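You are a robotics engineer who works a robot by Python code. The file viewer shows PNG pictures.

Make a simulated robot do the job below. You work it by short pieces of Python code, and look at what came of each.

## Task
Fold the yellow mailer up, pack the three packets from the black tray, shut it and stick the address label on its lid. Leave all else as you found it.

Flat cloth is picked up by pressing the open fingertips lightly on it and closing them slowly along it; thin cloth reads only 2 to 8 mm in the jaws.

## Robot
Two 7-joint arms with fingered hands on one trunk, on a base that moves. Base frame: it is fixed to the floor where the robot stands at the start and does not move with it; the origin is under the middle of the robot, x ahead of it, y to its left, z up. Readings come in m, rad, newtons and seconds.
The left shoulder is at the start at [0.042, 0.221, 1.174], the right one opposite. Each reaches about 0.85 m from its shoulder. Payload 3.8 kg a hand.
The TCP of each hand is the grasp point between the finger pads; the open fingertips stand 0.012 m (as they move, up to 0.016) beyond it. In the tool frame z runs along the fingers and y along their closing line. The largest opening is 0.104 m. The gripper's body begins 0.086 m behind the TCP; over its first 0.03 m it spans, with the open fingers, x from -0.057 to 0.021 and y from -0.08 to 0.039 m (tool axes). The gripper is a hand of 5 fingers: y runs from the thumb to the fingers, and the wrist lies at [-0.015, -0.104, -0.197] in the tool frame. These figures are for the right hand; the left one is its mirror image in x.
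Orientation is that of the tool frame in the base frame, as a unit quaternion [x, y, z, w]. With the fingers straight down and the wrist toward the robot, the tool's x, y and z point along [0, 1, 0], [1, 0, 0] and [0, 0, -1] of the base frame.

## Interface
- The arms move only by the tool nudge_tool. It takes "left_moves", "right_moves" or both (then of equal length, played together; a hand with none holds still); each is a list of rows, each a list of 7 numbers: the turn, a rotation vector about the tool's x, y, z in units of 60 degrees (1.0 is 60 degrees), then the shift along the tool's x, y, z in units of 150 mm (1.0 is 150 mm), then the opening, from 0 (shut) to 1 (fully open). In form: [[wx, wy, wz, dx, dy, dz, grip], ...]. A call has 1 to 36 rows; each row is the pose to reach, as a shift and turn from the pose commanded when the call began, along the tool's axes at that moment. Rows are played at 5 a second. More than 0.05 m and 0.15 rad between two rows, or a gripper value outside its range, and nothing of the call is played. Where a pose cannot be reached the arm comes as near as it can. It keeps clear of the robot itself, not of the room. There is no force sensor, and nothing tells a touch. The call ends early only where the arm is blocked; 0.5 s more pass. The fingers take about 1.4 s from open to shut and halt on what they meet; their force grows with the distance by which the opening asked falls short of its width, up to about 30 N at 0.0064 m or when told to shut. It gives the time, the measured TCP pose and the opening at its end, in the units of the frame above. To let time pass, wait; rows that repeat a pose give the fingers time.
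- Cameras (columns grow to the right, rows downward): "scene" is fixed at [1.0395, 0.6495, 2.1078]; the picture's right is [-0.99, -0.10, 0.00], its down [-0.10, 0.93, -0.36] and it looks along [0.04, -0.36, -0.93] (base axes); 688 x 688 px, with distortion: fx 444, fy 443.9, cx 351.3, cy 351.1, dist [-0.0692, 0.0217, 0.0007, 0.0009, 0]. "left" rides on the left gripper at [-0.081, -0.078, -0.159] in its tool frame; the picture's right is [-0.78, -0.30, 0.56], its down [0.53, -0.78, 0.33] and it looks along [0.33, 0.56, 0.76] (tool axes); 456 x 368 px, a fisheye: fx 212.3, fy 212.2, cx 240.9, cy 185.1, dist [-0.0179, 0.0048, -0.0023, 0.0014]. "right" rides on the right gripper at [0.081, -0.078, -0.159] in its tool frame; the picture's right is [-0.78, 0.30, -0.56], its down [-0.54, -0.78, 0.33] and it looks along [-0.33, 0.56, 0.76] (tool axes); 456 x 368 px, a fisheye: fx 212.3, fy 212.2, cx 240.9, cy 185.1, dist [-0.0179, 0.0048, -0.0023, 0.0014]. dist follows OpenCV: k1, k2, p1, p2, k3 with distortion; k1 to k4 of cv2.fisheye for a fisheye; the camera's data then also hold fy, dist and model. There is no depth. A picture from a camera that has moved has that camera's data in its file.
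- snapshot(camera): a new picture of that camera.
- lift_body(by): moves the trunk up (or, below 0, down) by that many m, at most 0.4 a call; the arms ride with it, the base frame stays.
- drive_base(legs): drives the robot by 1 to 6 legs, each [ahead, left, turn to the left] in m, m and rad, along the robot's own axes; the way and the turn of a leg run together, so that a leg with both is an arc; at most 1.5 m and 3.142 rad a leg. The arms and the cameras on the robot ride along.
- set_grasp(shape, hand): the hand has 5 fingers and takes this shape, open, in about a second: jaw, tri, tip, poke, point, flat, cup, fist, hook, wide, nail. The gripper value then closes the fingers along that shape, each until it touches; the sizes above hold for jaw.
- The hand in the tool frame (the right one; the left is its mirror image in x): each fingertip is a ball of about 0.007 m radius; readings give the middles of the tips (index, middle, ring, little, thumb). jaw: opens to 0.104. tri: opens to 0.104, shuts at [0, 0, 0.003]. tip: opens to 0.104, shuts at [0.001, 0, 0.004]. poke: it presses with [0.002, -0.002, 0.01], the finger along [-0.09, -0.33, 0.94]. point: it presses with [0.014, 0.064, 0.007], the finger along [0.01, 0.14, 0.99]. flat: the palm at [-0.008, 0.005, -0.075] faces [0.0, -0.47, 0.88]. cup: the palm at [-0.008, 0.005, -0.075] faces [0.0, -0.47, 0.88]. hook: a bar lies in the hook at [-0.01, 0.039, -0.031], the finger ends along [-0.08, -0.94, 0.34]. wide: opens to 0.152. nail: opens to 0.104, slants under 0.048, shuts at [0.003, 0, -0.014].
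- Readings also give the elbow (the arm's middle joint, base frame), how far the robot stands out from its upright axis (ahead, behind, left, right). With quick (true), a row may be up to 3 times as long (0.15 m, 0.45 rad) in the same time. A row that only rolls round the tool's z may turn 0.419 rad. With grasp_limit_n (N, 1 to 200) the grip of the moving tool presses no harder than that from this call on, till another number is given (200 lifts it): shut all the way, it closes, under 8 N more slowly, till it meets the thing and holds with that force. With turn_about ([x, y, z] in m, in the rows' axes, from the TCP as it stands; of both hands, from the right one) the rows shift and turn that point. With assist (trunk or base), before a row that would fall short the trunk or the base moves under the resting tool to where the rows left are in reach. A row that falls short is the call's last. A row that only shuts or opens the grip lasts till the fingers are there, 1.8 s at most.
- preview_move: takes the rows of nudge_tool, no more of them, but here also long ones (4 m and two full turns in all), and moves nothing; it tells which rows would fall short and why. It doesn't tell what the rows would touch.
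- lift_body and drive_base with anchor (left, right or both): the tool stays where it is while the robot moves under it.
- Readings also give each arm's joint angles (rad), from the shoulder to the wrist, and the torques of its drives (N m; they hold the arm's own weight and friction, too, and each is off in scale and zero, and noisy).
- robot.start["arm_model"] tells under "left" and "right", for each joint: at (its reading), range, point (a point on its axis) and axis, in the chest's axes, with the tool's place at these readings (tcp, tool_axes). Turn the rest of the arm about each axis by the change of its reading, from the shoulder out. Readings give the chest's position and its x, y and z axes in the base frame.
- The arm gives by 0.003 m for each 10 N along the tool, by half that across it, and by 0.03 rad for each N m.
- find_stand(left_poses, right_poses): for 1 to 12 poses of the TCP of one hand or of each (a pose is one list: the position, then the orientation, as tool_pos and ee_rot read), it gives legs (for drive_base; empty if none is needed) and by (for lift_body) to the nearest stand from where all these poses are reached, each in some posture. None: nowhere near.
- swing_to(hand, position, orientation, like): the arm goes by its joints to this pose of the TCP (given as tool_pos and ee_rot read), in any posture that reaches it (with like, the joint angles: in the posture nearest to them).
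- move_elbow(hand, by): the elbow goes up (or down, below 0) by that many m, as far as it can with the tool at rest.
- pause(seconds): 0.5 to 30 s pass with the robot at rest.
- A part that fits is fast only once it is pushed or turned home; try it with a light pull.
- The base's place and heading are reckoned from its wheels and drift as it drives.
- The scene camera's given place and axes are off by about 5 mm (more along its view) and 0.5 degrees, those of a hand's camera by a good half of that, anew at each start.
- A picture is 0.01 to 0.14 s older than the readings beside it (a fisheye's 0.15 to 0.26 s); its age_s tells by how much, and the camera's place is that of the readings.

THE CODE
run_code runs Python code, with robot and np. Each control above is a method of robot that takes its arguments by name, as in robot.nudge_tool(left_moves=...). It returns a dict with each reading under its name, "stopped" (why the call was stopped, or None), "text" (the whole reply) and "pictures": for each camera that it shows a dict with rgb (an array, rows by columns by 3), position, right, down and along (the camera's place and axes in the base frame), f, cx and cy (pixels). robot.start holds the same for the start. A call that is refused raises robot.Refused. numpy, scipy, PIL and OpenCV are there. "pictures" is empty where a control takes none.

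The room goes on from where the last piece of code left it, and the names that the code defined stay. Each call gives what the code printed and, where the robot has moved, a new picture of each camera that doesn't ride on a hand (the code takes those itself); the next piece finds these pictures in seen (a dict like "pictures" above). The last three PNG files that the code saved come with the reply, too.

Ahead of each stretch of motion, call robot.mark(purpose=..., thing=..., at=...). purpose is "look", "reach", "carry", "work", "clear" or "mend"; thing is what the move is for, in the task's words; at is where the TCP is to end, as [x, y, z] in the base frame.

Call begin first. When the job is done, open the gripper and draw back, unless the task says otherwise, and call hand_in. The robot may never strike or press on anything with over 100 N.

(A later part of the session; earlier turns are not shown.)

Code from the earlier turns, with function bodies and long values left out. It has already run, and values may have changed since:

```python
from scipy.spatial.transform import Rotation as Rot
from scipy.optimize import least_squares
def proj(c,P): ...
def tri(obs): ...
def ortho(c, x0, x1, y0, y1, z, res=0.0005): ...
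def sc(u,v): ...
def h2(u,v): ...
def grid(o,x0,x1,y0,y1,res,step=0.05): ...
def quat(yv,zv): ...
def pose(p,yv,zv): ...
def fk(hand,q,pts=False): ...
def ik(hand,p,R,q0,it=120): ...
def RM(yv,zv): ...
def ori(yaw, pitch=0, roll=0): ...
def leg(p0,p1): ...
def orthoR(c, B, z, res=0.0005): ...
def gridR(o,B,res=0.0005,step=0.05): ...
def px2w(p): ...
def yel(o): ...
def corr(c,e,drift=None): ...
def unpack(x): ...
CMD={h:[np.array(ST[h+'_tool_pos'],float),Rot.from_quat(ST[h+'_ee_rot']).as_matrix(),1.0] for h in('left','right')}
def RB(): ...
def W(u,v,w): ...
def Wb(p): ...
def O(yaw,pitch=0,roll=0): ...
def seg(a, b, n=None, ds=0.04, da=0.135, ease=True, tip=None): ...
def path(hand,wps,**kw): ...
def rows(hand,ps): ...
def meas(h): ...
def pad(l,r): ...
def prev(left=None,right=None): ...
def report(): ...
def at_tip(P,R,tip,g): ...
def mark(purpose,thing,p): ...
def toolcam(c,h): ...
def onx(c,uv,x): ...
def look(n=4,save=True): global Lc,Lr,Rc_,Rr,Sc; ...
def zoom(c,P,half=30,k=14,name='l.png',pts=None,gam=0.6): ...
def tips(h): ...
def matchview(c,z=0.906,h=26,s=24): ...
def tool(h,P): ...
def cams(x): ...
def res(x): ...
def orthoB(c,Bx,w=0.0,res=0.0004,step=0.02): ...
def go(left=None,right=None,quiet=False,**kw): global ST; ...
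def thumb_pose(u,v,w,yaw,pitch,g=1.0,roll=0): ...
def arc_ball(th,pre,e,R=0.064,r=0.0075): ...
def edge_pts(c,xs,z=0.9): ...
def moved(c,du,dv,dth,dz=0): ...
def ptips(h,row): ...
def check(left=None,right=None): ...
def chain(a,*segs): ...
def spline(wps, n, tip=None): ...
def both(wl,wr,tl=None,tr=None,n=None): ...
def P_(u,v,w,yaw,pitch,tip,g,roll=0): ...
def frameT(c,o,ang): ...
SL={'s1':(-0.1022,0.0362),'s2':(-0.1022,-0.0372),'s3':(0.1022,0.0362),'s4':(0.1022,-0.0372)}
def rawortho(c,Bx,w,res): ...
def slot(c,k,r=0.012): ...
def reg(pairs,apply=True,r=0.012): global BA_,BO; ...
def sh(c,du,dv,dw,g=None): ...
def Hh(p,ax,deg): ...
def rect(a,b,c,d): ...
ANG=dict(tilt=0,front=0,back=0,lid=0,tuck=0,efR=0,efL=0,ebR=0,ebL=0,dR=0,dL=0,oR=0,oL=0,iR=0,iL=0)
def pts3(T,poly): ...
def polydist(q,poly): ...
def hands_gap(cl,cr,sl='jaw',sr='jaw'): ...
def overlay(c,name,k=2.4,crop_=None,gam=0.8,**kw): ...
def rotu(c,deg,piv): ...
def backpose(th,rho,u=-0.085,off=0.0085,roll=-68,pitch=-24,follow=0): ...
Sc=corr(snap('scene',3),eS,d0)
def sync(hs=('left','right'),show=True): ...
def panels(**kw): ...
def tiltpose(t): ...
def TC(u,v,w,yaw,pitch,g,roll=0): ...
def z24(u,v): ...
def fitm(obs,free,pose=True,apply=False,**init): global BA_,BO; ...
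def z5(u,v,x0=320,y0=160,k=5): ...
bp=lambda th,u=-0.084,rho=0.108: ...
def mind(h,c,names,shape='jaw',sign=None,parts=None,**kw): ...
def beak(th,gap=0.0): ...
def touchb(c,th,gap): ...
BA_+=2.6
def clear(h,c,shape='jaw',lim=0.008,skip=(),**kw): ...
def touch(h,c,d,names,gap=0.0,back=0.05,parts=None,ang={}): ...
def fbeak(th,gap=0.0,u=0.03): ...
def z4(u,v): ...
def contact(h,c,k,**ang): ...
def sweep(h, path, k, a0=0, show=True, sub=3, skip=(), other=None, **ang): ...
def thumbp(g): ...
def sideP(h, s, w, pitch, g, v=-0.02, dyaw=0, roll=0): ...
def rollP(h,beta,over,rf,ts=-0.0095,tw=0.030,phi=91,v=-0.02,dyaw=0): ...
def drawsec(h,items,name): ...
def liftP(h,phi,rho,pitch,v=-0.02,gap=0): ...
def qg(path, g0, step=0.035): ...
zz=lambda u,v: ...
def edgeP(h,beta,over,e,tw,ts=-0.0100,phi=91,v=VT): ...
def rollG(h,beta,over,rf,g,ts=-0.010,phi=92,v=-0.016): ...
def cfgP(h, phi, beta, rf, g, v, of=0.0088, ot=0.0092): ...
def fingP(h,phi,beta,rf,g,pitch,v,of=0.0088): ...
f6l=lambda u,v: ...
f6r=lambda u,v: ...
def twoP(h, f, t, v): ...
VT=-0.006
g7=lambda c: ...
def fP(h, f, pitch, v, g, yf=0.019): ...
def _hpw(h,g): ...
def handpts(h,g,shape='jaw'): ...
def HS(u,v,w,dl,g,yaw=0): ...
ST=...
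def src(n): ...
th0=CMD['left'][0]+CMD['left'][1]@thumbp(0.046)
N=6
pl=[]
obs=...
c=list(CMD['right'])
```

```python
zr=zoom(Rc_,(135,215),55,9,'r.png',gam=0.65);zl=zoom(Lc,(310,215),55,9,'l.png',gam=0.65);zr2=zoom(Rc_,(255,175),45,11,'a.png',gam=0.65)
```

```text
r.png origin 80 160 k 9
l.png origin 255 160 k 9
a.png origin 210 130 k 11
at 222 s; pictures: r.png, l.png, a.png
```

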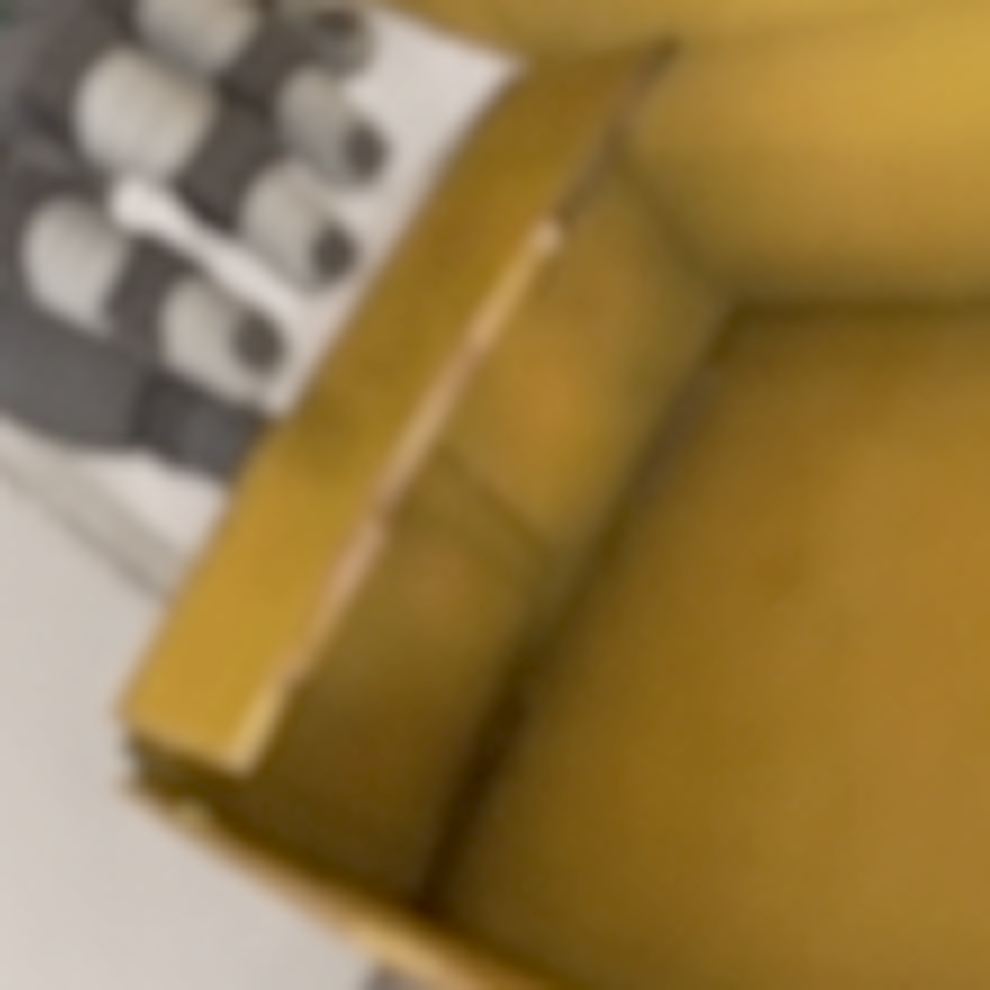

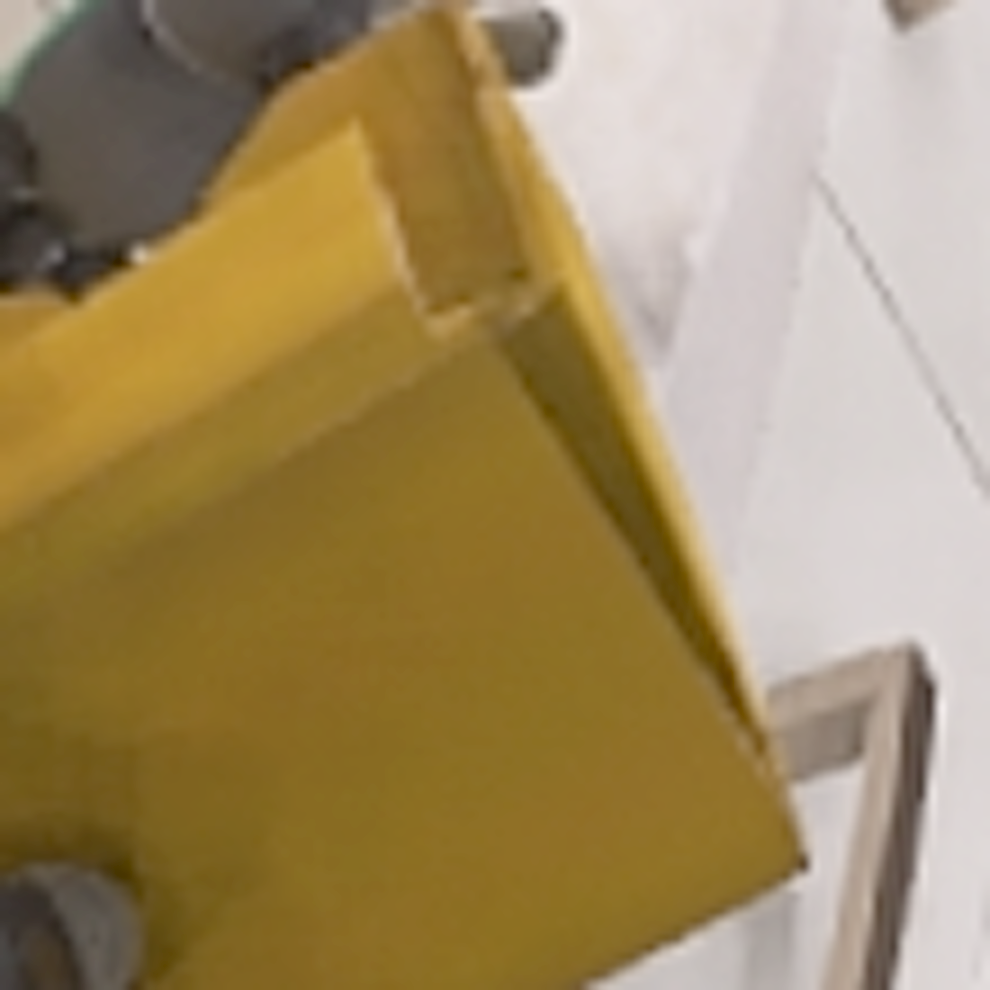

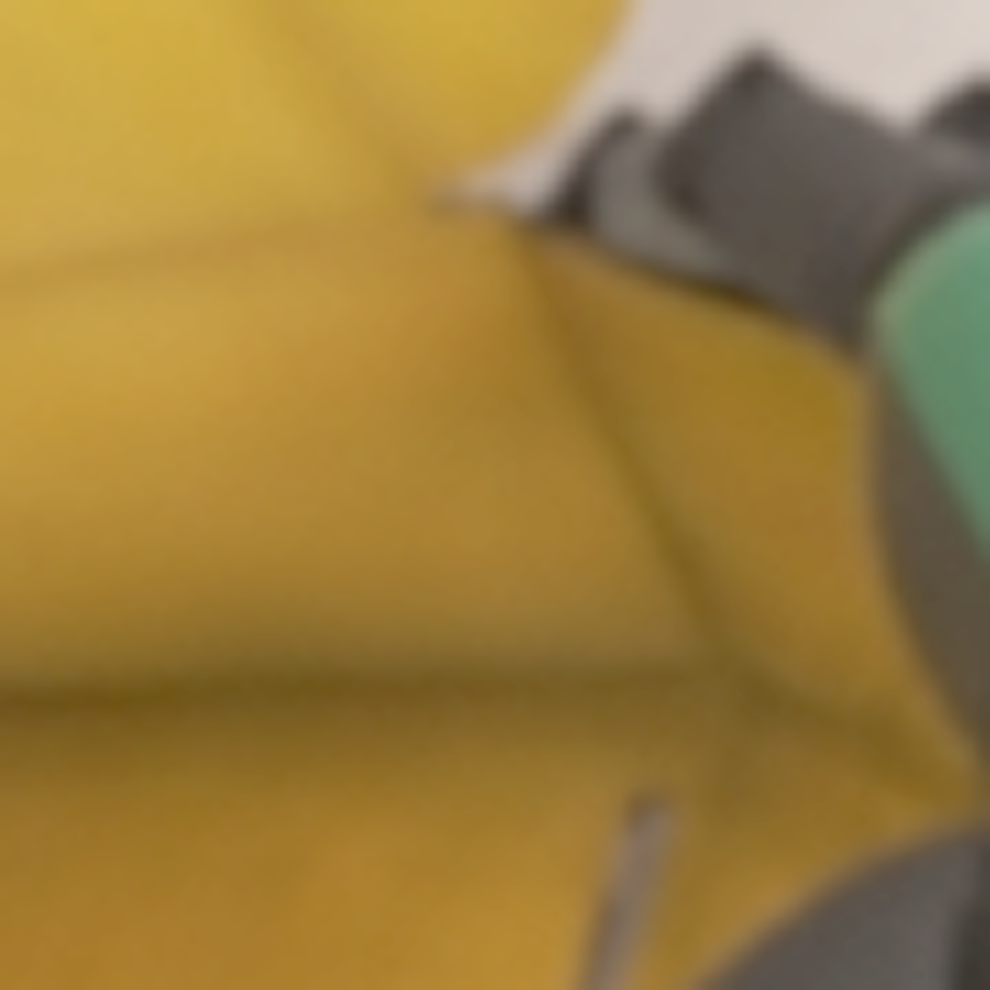

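```python
obs=[(Rc_,'base',SL['s3'],z24(640,511)),(Rc_,'front',(-.1055,-.133),zr(128,785)),(Rc_,'front',(.1055,-.133),z24(474,725)),
(Lc,'base',(-.109,-.0695),zl(803,865)),(Lc,'base',(-.109,.0685),z24(538,737)),(Rc_,'oR',(.171,-.0695),z24(750,784)),
(Rc_,'lid',(.098,.265),z24(399,79)),(Rc_,'dR',(.151,.24),z24(591,69)),(Lc,'oL',(-.171,-.0695),zl(497,345)),(Lc,'front',(-.1055,-.133),zl(560,285)),
(Rc_,'back',(.1055,.131),zr2(505,215)),(Rc_,'back',(.098,.131),zr2(425,200)),(Rc_,'base',(.1055,.068),zr2(735,672)),(Rc_,'iL',(-.241,-.064),zr(245,770)),(Lc,'iL',(-.241,-.064),zl(358,122)),(Lc,'iL',(-.178,-.067),zl(432,325)),(Rc_,'iL',(-.241,.063),zr(675,42)),(Lc,'front',(.1055,-.133),zl(462,8))]
r=fitm(obs,['front','back','oL','lid','iL'],iL=85)
```

```text
du,dv mm, turn [-3.3 -1.  -0.5] {'front': np.float64(83.6), 'back': np.float64(87.6), 'oL': np.float64(89.5), 'lid': np.float64(7.8), 'iL': np.float64(84.8)} res [1.9 1.7 1.  2.5 2.1 1.7 0.1 1.6 1.7 1.9 1.  2.2 0.9 0.8 0.9 1.7 1.2 3.4]
at 222 s; pictures: none, as the robot has not moved
```

```python
c=list(CMD['right']);c[2]=0.85
mark('work','yellow mailer: front and back walls',c[0]);go(None,[c,c])
look(2,True);print(Wb(tips('left')));print(Wb(tips('right')));print(ST['right_fingertips'])
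```

```text
t 222.1
left box [-0.0963 -0.0045  0.0704] err [ 0.0006  0.0015 -0.0014] rot [0.0029 0.0021 0.0038] w 0.0601 q [0.201, 0.565, -0.234, 1.684, 2.012, -0.986, -1.396] tq [9.78, 2.38, 4.04, 7.96, 1.54, 0.27, 0.07]
right box [0.0917 0.0015 0.0381] err [ 0.0027  0.0025 -0.0009] rot [0.0009 0.0041 0.0007] w 0.144 q [0.744, 0.696, -0.873, 1.278, -0.993, 0.817, 3.004] tq [14.07, 0.69, 4.9, 5.84, 0.81, 0.27, -0.2]
[[-0.0697 -0.0108  0.0959]
 [-0.0687  0.0068  0.0961]
 [-0.0722  0.0241  0.0997]
 [-0.0799  0.0378  0.1091]
 [-0.1188 -0.0048  0.0385]]
[[ 0.0974  0.0788  0.048 ]
 [ 0.1028  0.0784  0.0319]
 [ 0.1145  0.0783  0.0183]
 [ 0.1362  0.0707  0.0122]
 [ 0.1033 -0.079   0.0451]]
[[0.0062, 0.0773, -0.0096], [-0.0106, 0.0769, -0.0072], [-0.0281, 0.0768, -0.0115], [-0.0433, 0.0692, -0.0281], [0.0011, -0.0805, -0.0135]]
at 222 s; pictures: scene, l.png, r.png, a.png
```

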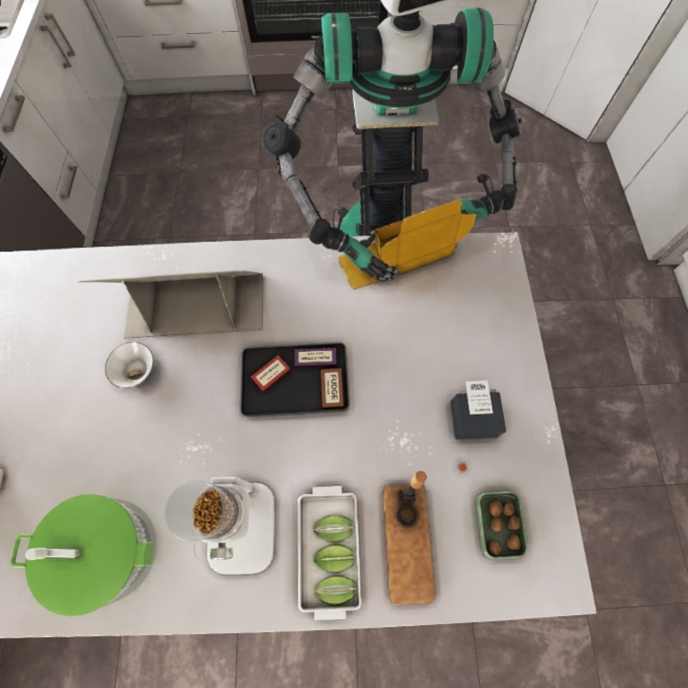

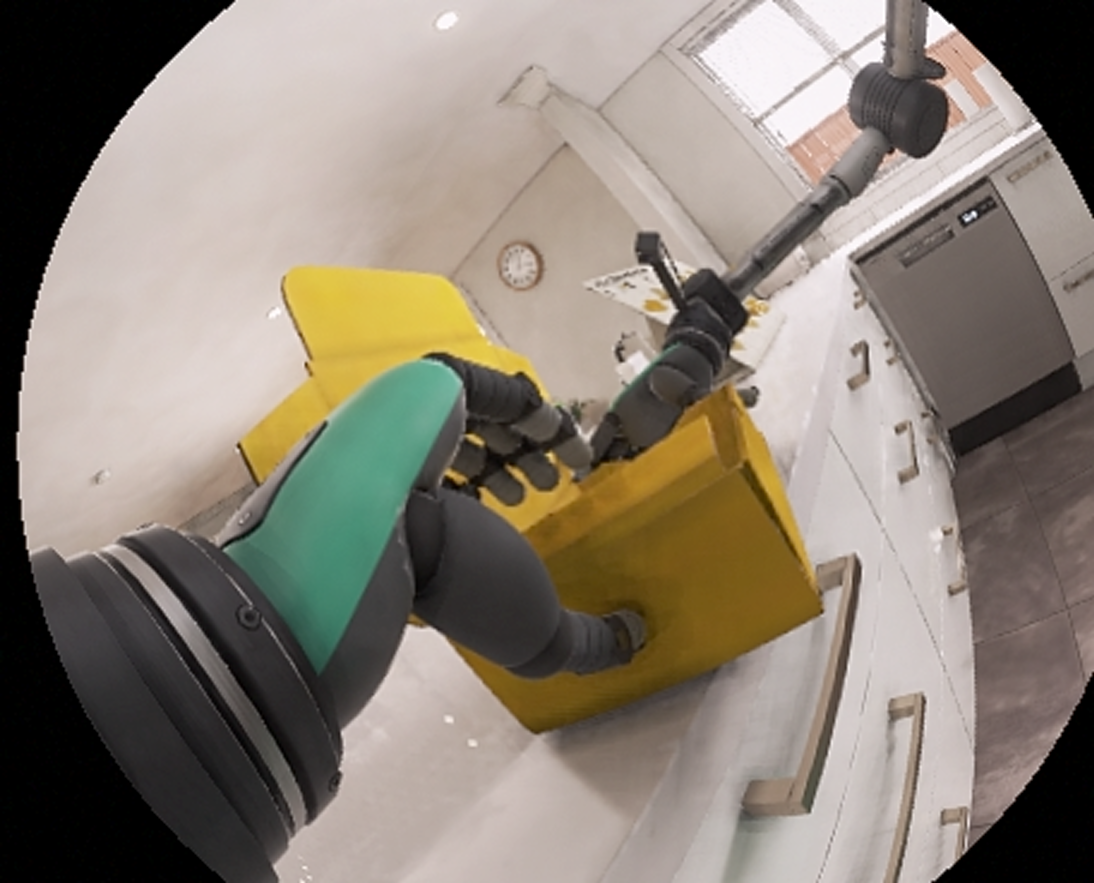

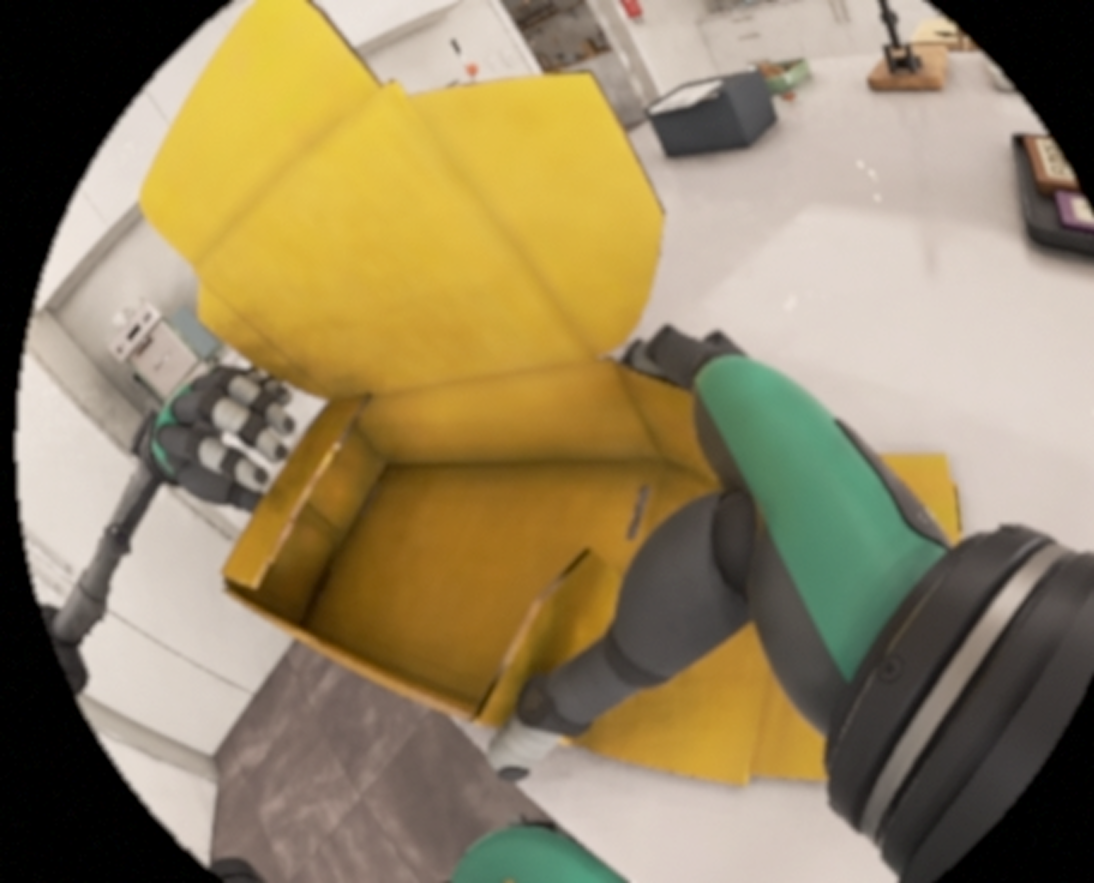

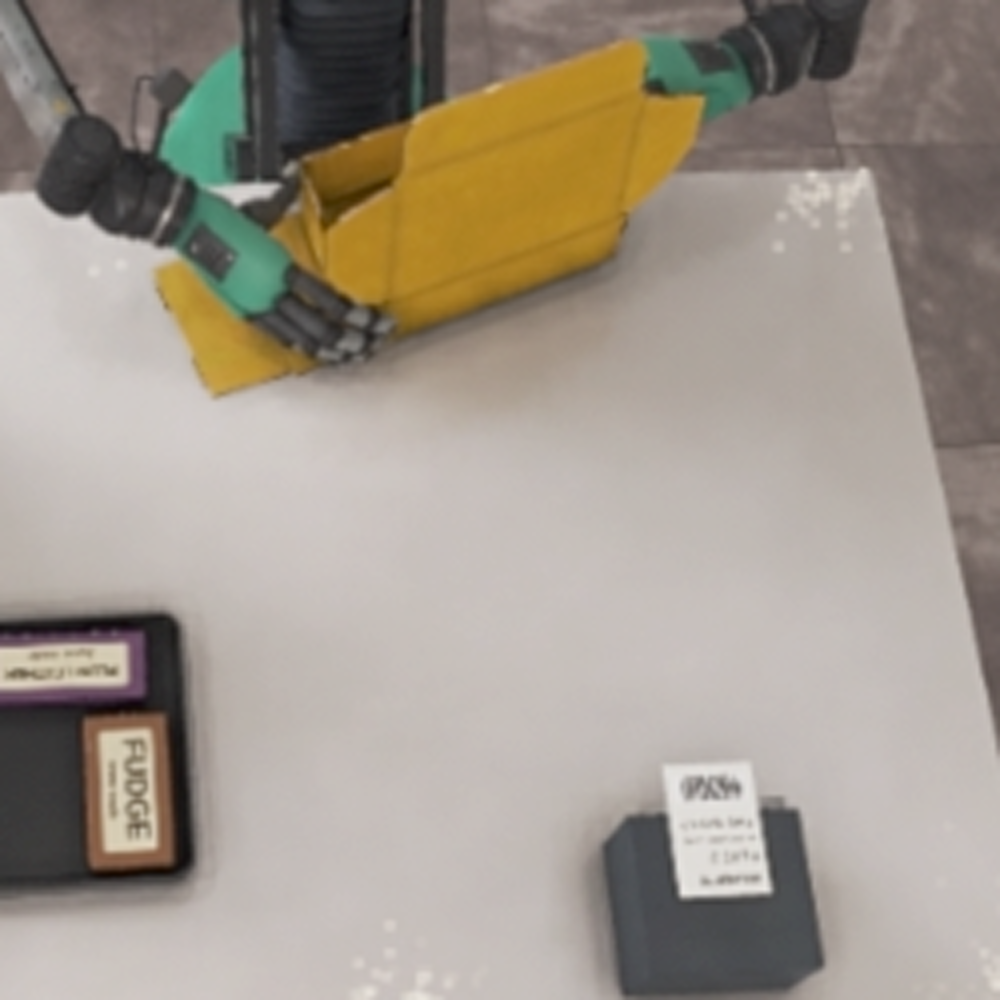

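```python
zr=zoom(Rc_,(135,215),55,9,'r.png',gam=0.65);zl=zoom(Lc,(310,215),55,9,'l.png',gam=0.65);zr2=zoom(Rc_,(255,175),45,11,'a.png',gam=0.65)
```

```text
r.png origin 80 160 k 9
l.png origin 255 160 k 9
a.png origin 210 130 k 11
at 222 s; pictures: r.png, l.png, a.png
```

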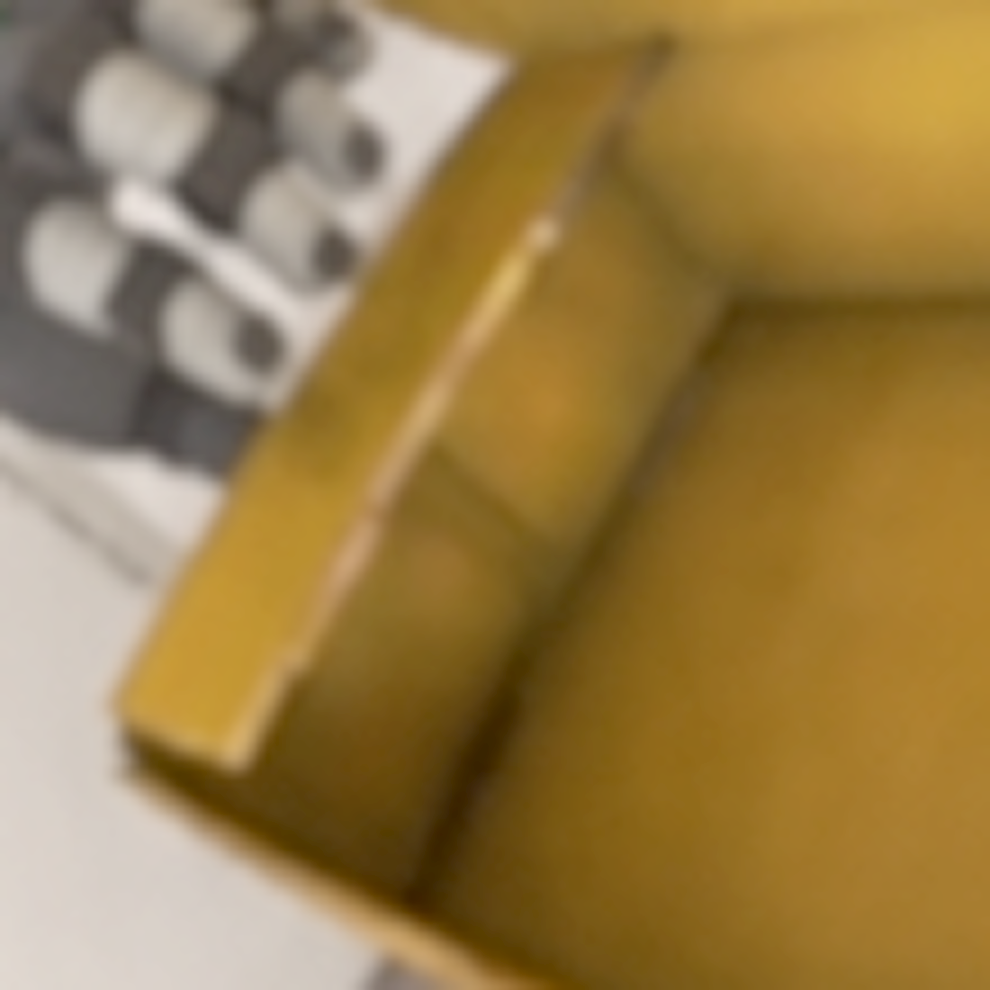

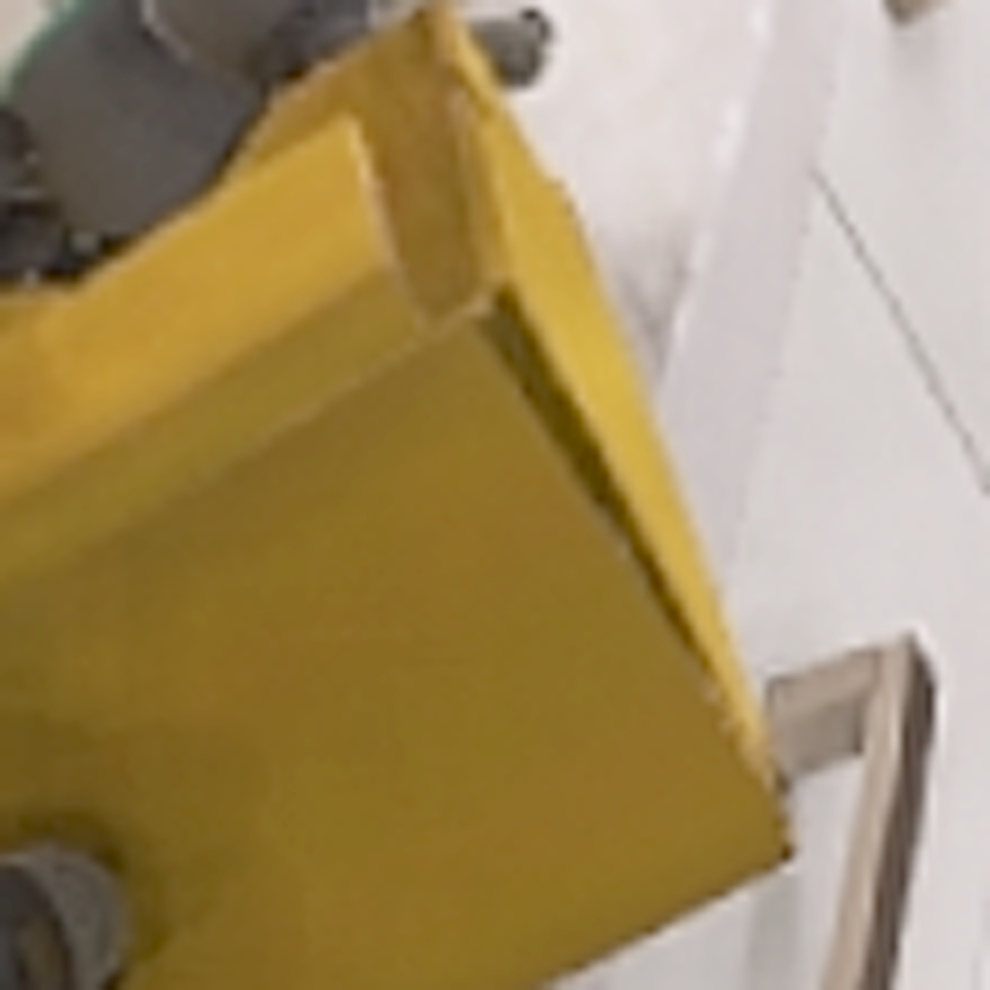

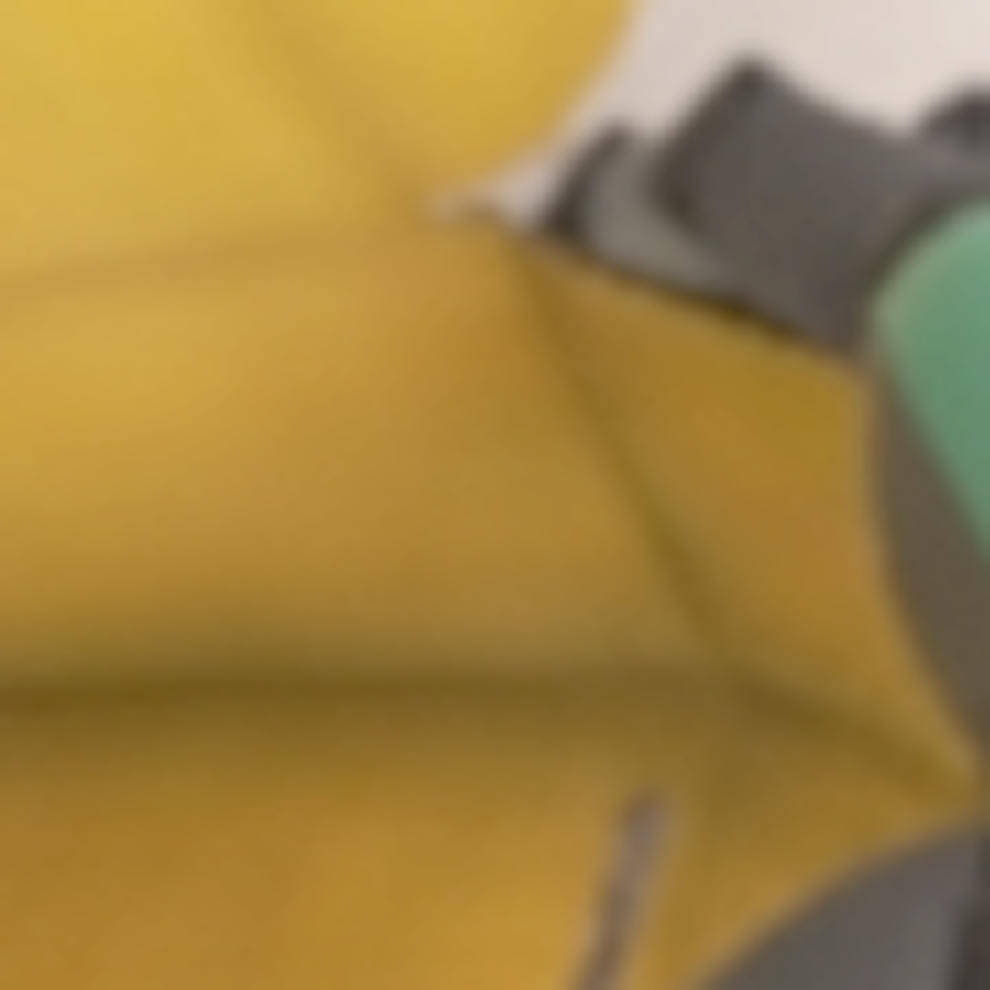

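```python
obs=[(Rc_,'base',SL['s3'],z24(639,511)),(Rc_,'front',(-.1055,-.133),zr(125,770)),(Rc_,'front',(.1055,-.133),z24(475,721)),
(Lc,'base',(-.109,-.0695),zl(791,853)),(Lc,'base',(-.109,.0685),z24(533,734)),(Rc_,'oR',(.171,-.0695),z24(746,786)),
(Rc_,'lid',(.098,.265),z24(394,83)),(Rc_,'dR',(.151,.24),z24(589,72)),(Lc,'oL',(-.171,-.0695),zl(470,318)),(Lc,'front',(-.1055,-.133),zl(508,278)),
(Rc_,'back',(.1055,.131),zr2(497,222)),(Rc_,'back',(.098,.131),zr2(420,210)),(Rc_,'base',(.1055,.068),zr2(738,675)),(Rc_,'iL',(-.241,-.064),zr(243,770)),(Lc,'iL',(-.241,-.064),zl(352,118)),(Lc,'iL',(-.178,-.067),zl(392,265)),(Rc_,'iL',(-.241,.063),zr(668,40)),(Lc,'front',(.1055,-.133),zl(440,5))]
r=fitm(obs,['front','back','oL','lid','iL'],iL=85)
r=fitm([o for o in obs if o[0] is Lc],['front','oL','iL'],iL=85)
r=fitm([o for o in obs if o[0] is Rc_],['front','back','lid','iL'],iL=85)
```

```text
du,dv mm, turn [-3.3 -0.6 -1.1] {'front': np.float64(85.8), 'back': np.float64(87.8), 'oL': np.float64(92.9), 'lid': np.float64(8.6), 'iL': np.float64(80.4)} res [2.6 0.8 1.7 3.5 3.2 1.2 0.2 1.7 3.8 4.7 1.8 2.6 0.7 0.3 0.9 5.4 3.6 2.4]
du,dv mm, turn [1.3 3.  0.3] {'front': np.float64(84.4), 'oL': np.float64(100.4), 'iL': np.float64(74.2)} res [1.  3.1 0.5 2.1 0.1 2.8 3. ]
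du,dv mm, turn [-4.  -1.3 -0.9] {'front': np.float64(86.1), 'back': np.float64(87.2), 'lid': np.float64(8.9), 'iL': np.float64(88.1)} res [2.2 1.1 2.2 1.  0.1 2.1 1.2 2.  0.1 1.  0.9]
at 222 s; pictures: none, as the robot has not moved
```

```python
def fit6(obs,free,wt=0.05,**init):
    A=dict(ANG);A.update(init)
    def f(x):
        a=dict(A);a.update(dict(zip(free,x[6:])));PN=panels(**a);D=RB()@Rot.from_rotvec(np.radians(x[3:6])).as_matrix();o=W(*(x[:3]/1000))
        r=[proj(c,o+D@pts3(PN[k][0],[uv])[0])[0]-px for c,k,uv,px in obs]
        return np.r_[np.ravel(r),x[:6]*wt]
    s=least_squares(f,np.r_[np.zeros(6),[A[k] for k in free]],loss='soft_l1');x=s.x
    print('du,dv,dw mm',np.round(x[:3],1),'rot u,v,w',np.round(x[3:6],1),{k:round(float(a),1) for k,a in zip(free,x[6:])},'res',np.round(np.linalg.norm(s.fun[:-6].reshape(-1,2),axis=1),1))
    return x
x=fit6(obs,['front','back','oL','lid','iL'],iL=85)
```

```text
du,dv,dw mm [-5.2 -0.6  2.1] rot u,v,w [ 0.4  1.3 -0.7] {'front': 85.6, 'back': 88.3, 'oL': 89.4, 'lid': 8.9, 'iL': 86.8} res [1.  2.3 0.8 0.7 0.1 2.5 0.8 0.9 0.2 0.5 0.8 1.9 1.3 0.8 1.4 2.2 1.4 2. ]
at 222 s; pictures: none, as the robot has not moved
```

```python
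BO=W(-0.003,-0.0006,0);BA_-=0.7
ANG.update(front=85.6,back=88.3,lid=9,oL=89.5,iL=87,ebR=35)
print(Wb(tips('left')))
VT=-0.012
def beta_of(h,c,phi=90):
    n='L' if h=='left' else 'R'
    for b in np.arange(60,190,0.5):
        if mind(h,c,['i'+n],parts=['index','middle','ring','little'],**{'o'+n:phi,'i'+n:b})>0 and b>60:
            nm,P,r=handpts(h,c[2]);Q=Wb(c[0]+P@c[1].T);T=panels(**{'o'+n:phi,'i'+n:b})['i'+n][0];q=(Q-T[:3,3])@T[:3,:3]
            j=np.where(nm=='middle')[0]
            if (q[j,2]<0).all(): return b
    return None
PEG=[(0.056,66),(0.056,40),(0.053,25),(0.048,12),(0.040,3),(0.030,0)]
its=[]
for w_,p_ in PEG:
    c=sideP('left',-0.0085,w_,p_,0.19,VT);b=beta_of('left',c);b=max(b or 87,87)
    print(w_,p_,'tcp',Wb(c[0]),'beta',b,clear('left',c,oL=90,iL=b,lim=0.006));its.append((c,dict(oL=90,iL=b)))
drawsec('left',its,'a.png')
```

```text
[[-0.0666 -0.011   0.0959]
 [-0.0658  0.0066  0.0961]
 [-0.0695  0.0238  0.0997]
 [-0.0774  0.0375  0.1091]
 [-0.1157 -0.0056  0.0385]]
0.056 66 tcp [-0.1122 -0.012   0.0731] beta 87 ['thumb-efL(out) 1', 'thumb-oL(out) 0', 'thumb-sL(out) 3']
0.056 40 tcp [-0.1051 -0.012   0.0695] beta 89.5 ['thumb-efL(out) 1', 'thumb-oL(out) 0', 'thumb-sL(out) 3', 'index-iL(out) 1', 'middle-iL(out) 0', 'ring-iL(out) 4']
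0.053 25 tcp [-0.102  -0.012   0.0631] beta 122.0 ['thumb-efL(out) 1', 'thumb-oL(out) 0', 'thumb-sL(in) 4', 'index-iL(out) 1', 'middle-iL(out) 0', 'ring-iL(out) 3']
0.048 12 tcp [-0.1001 -0.012   0.0545] beta 145.0 ['thumb-efL(out) 1', 'thumb-oL(out) 0', 'thumb-sL(in) 5', 'index-iL(out) 1', 'middle-iL(out) 0', 'ring-iL(out) 3']
0.04 3 tcp [-0.0993 -0.012   0.0439] beta 158.0 ['thumb-efL(out) 1', 'thumb-oL(out) 0', 'thumb-sL(out) 3', 'index-iL(out) 0', 'middle-iL(out) 0', 'ring-iL(out) 2']
0.03 0 tcp [-0.0991 -0.012   0.033 ] beta 164.5 ['thumb-efL(out) 1', 'thumb-oL(out) 0', 'thumb-sL(out) 2', 'index-iL(out) 1', 'middle-iL(out) 0', 'ring-iL(out) 2']
at 222 s; pictures: a.png
```

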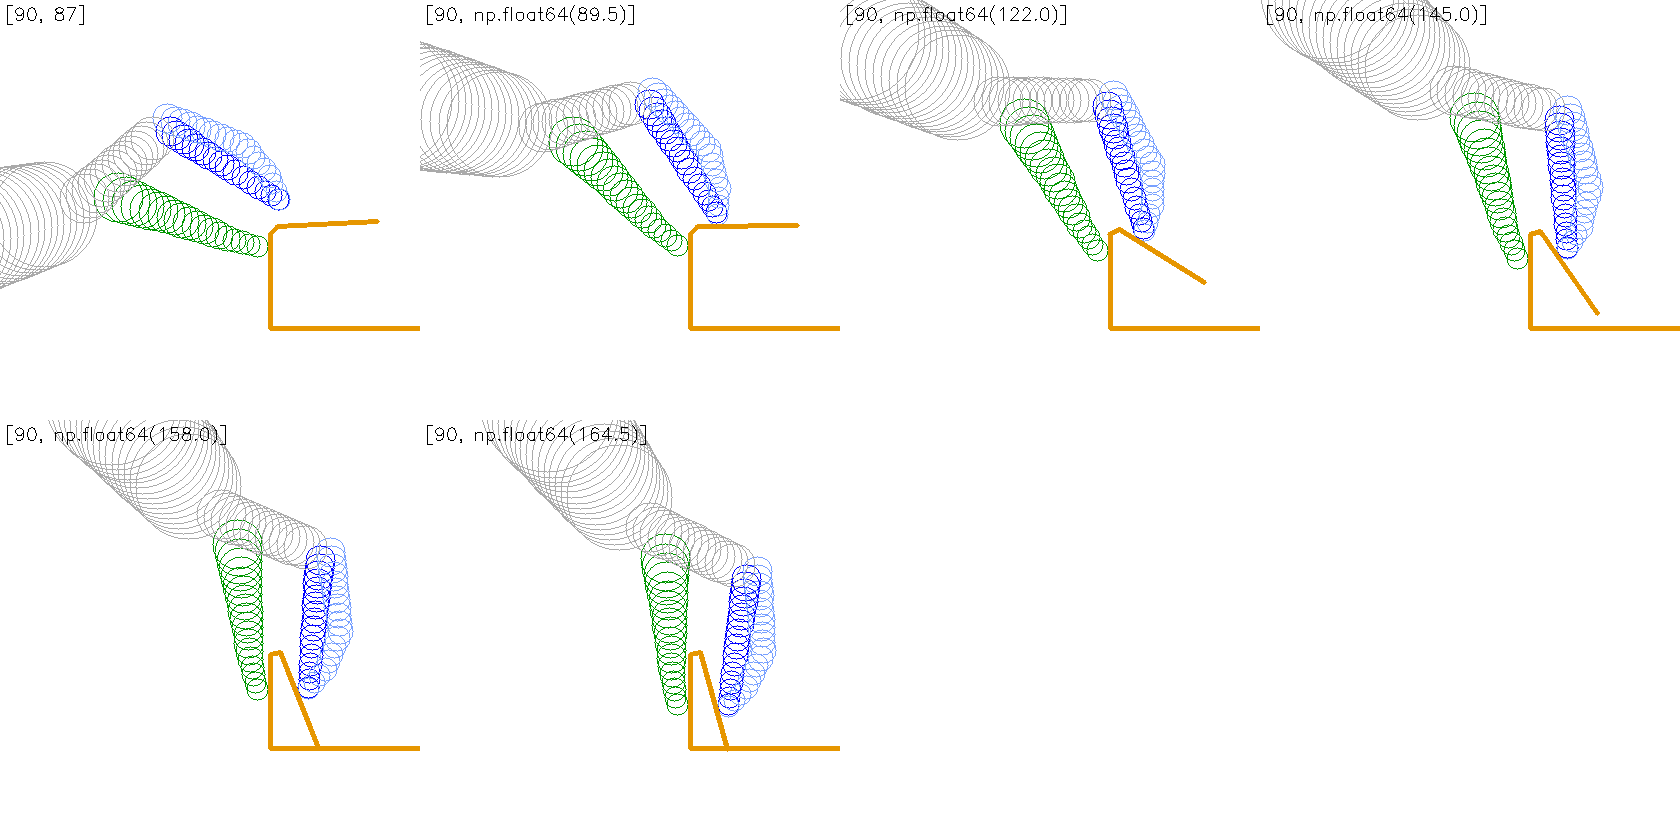

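```python
th0=Wb(CMD['left'][0]+CMD['left'][1]@thumbp(0.58));print(th0)
N=5;pl=[];R0c=CMD['left'][1];cE=sideP('left',-0.0088,0.056,58,0.19,VT);thE=Wb(cE[0]+cE[1]@thumbp(0.19))
for i,c in enumerate(seg(CMD['left'],cE,N,ease=False)):
    t=(i+1)/N;gm=0.58+(0.19-0.58)*t;th=th0*(1-t)+thE*t
    c=at_tip(W(*th),c[1],thumbp(gm),max(0.19,0.58+(0.19-0.58)*(i+1.5)/N));pl.append(c)
pl[-2][2]=0.19
for c in pl: print(Wb(c[0]),round(c[2],2))
if check(pl):
    mark('work','yellow mailer: left inner wall',pl[-1][0]);go(pl)
    look(2,True);print(Wb(tips('left')));print(ST['left_fingertips'])
```

```text
[-0.1157 -0.0068  0.041 ]
[-0.0974 -0.0077  0.0722] 0.46
[-0.1009 -0.0088  0.0725] 0.39
[-0.1041 -0.0099  0.0726] 0.31
[-0.1072 -0.0109  0.0725] 0.19
[-0.1101 -0.012   0.0723] 0.19
t 223.6
left box [-0.1088 -0.0102  0.0713] err [ 0.0014  0.0018 -0.001 ] rot [ 0.0033 -0.0006  0.0022] w 0.0371 q [0.136, 0.497, -0.145, 1.625, 2.143, -1.089, -1.548] tq [9.35, 3.66, 3.18, 6.96, 1.26, -0.21, 0.09]
right box [0.0918 0.0011 0.0392] err [-0.0002  0.0004  0.0002] rot [-0.0002  0.0026  0.0036] w 0.1431 q [0.744, 0.696, -0.874, 1.278, -0.995, 0.819, 3.004] tq [15.09, 1.64, 5.72, 4.26, 0.75, -0.11, -0.14]
[[-0.0954 -0.0148  0.0874]
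 [-0.0945  0.0016  0.0877]
 [-0.0993  0.0179  0.0864]
 [-0.1094  0.0319  0.0932]
 [-0.1225 -0.0091  0.044 ]]
[[-0.0046, 0.0207, 0.0028], [0.0118, 0.0215, 0.0035], [0.0281, 0.0178, 0.0001], [0.0421, 0.0182, -0.012], [0.001, -0.0304, 0.0028]]
at 224 s; pictures: scene, l.png, r.png, a.png
```

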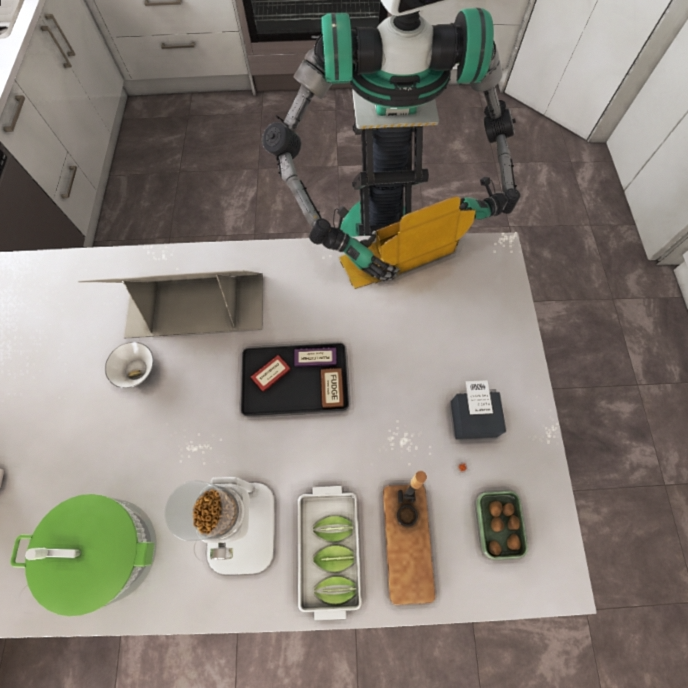

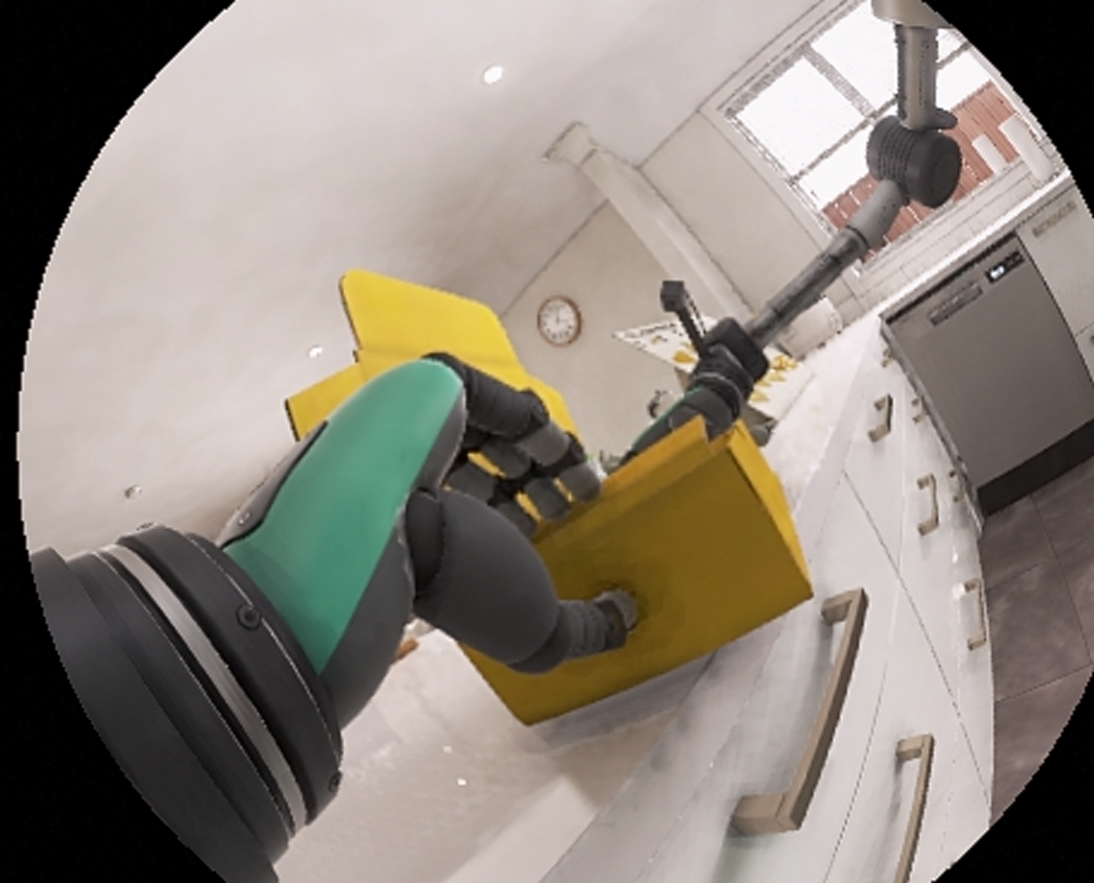

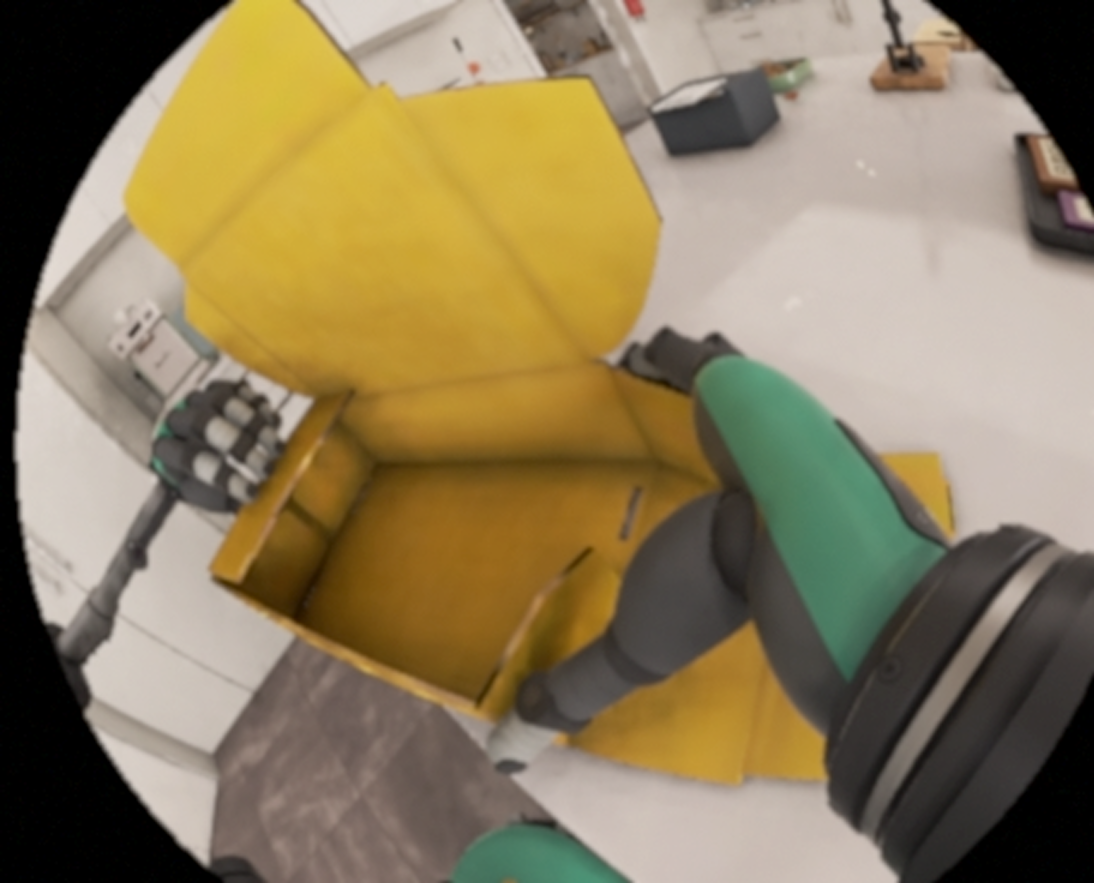

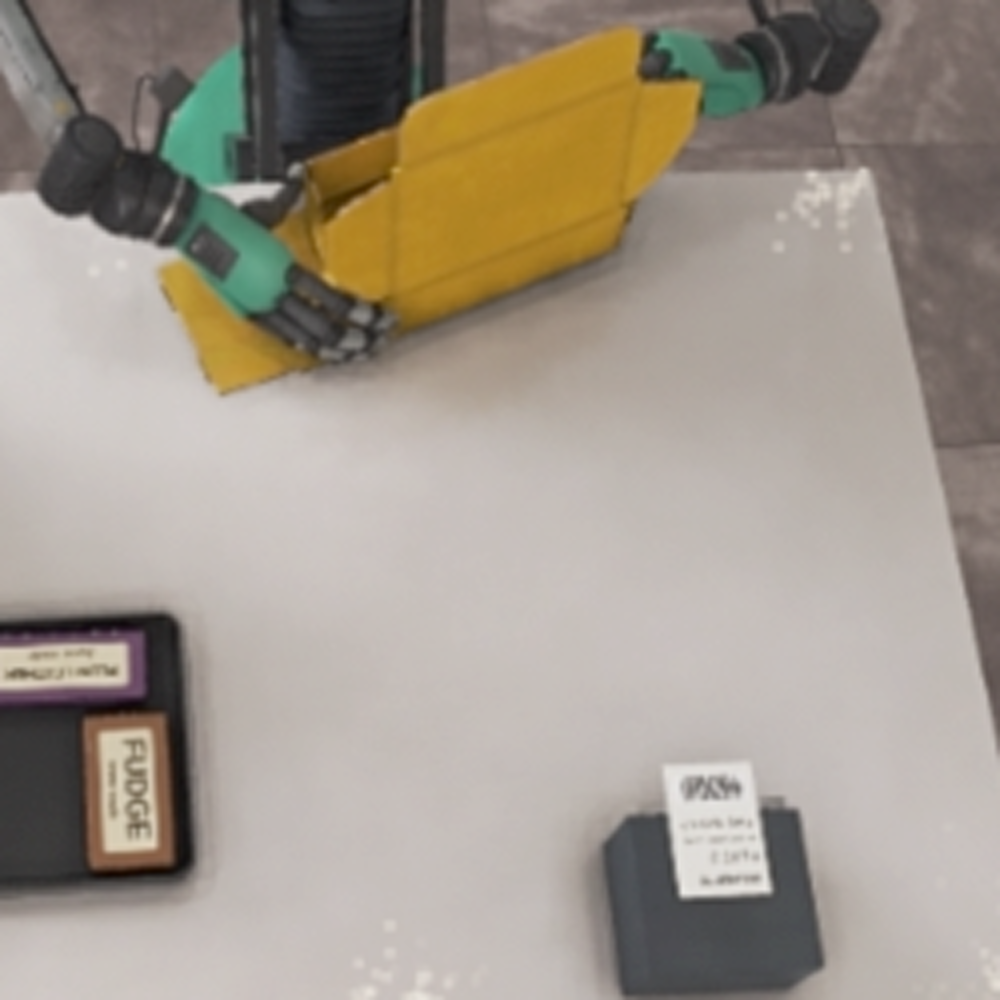

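```python
zr=zoom(Rc_,(130,215),55,9,'r.png',gam=0.65);zl=zoom(Lc,(300,215),55,9,'l.png',gam=0.65);zr2=zoom(Rc_,(235,235),90,5.5,'a.png',gam=0.65)
print(Wb(tips('right')),ST['right_fingertips'])
```

```text
r.png origin 75 160 k 9
l.png origin 245 160 k 9
a.png origin 145 145 k 5.5
[[ 0.0953  0.0771  0.0491]
 [ 0.1018  0.0782  0.033 ]
 [ 0.1135  0.0783  0.0193]
 [ 0.1358  0.0698  0.0127]
 [ 0.1032 -0.0768  0.0436]] [[0.0067, 0.0759, -0.0087], [-0.0106, 0.0769, -0.0072], [-0.0281, 0.0768, -0.0115], [-0.044, 0.068, -0.0283], [-0.0007, -0.0781, -0.011]]
at 224 s; pictures: r.png, l.png, a.png
```

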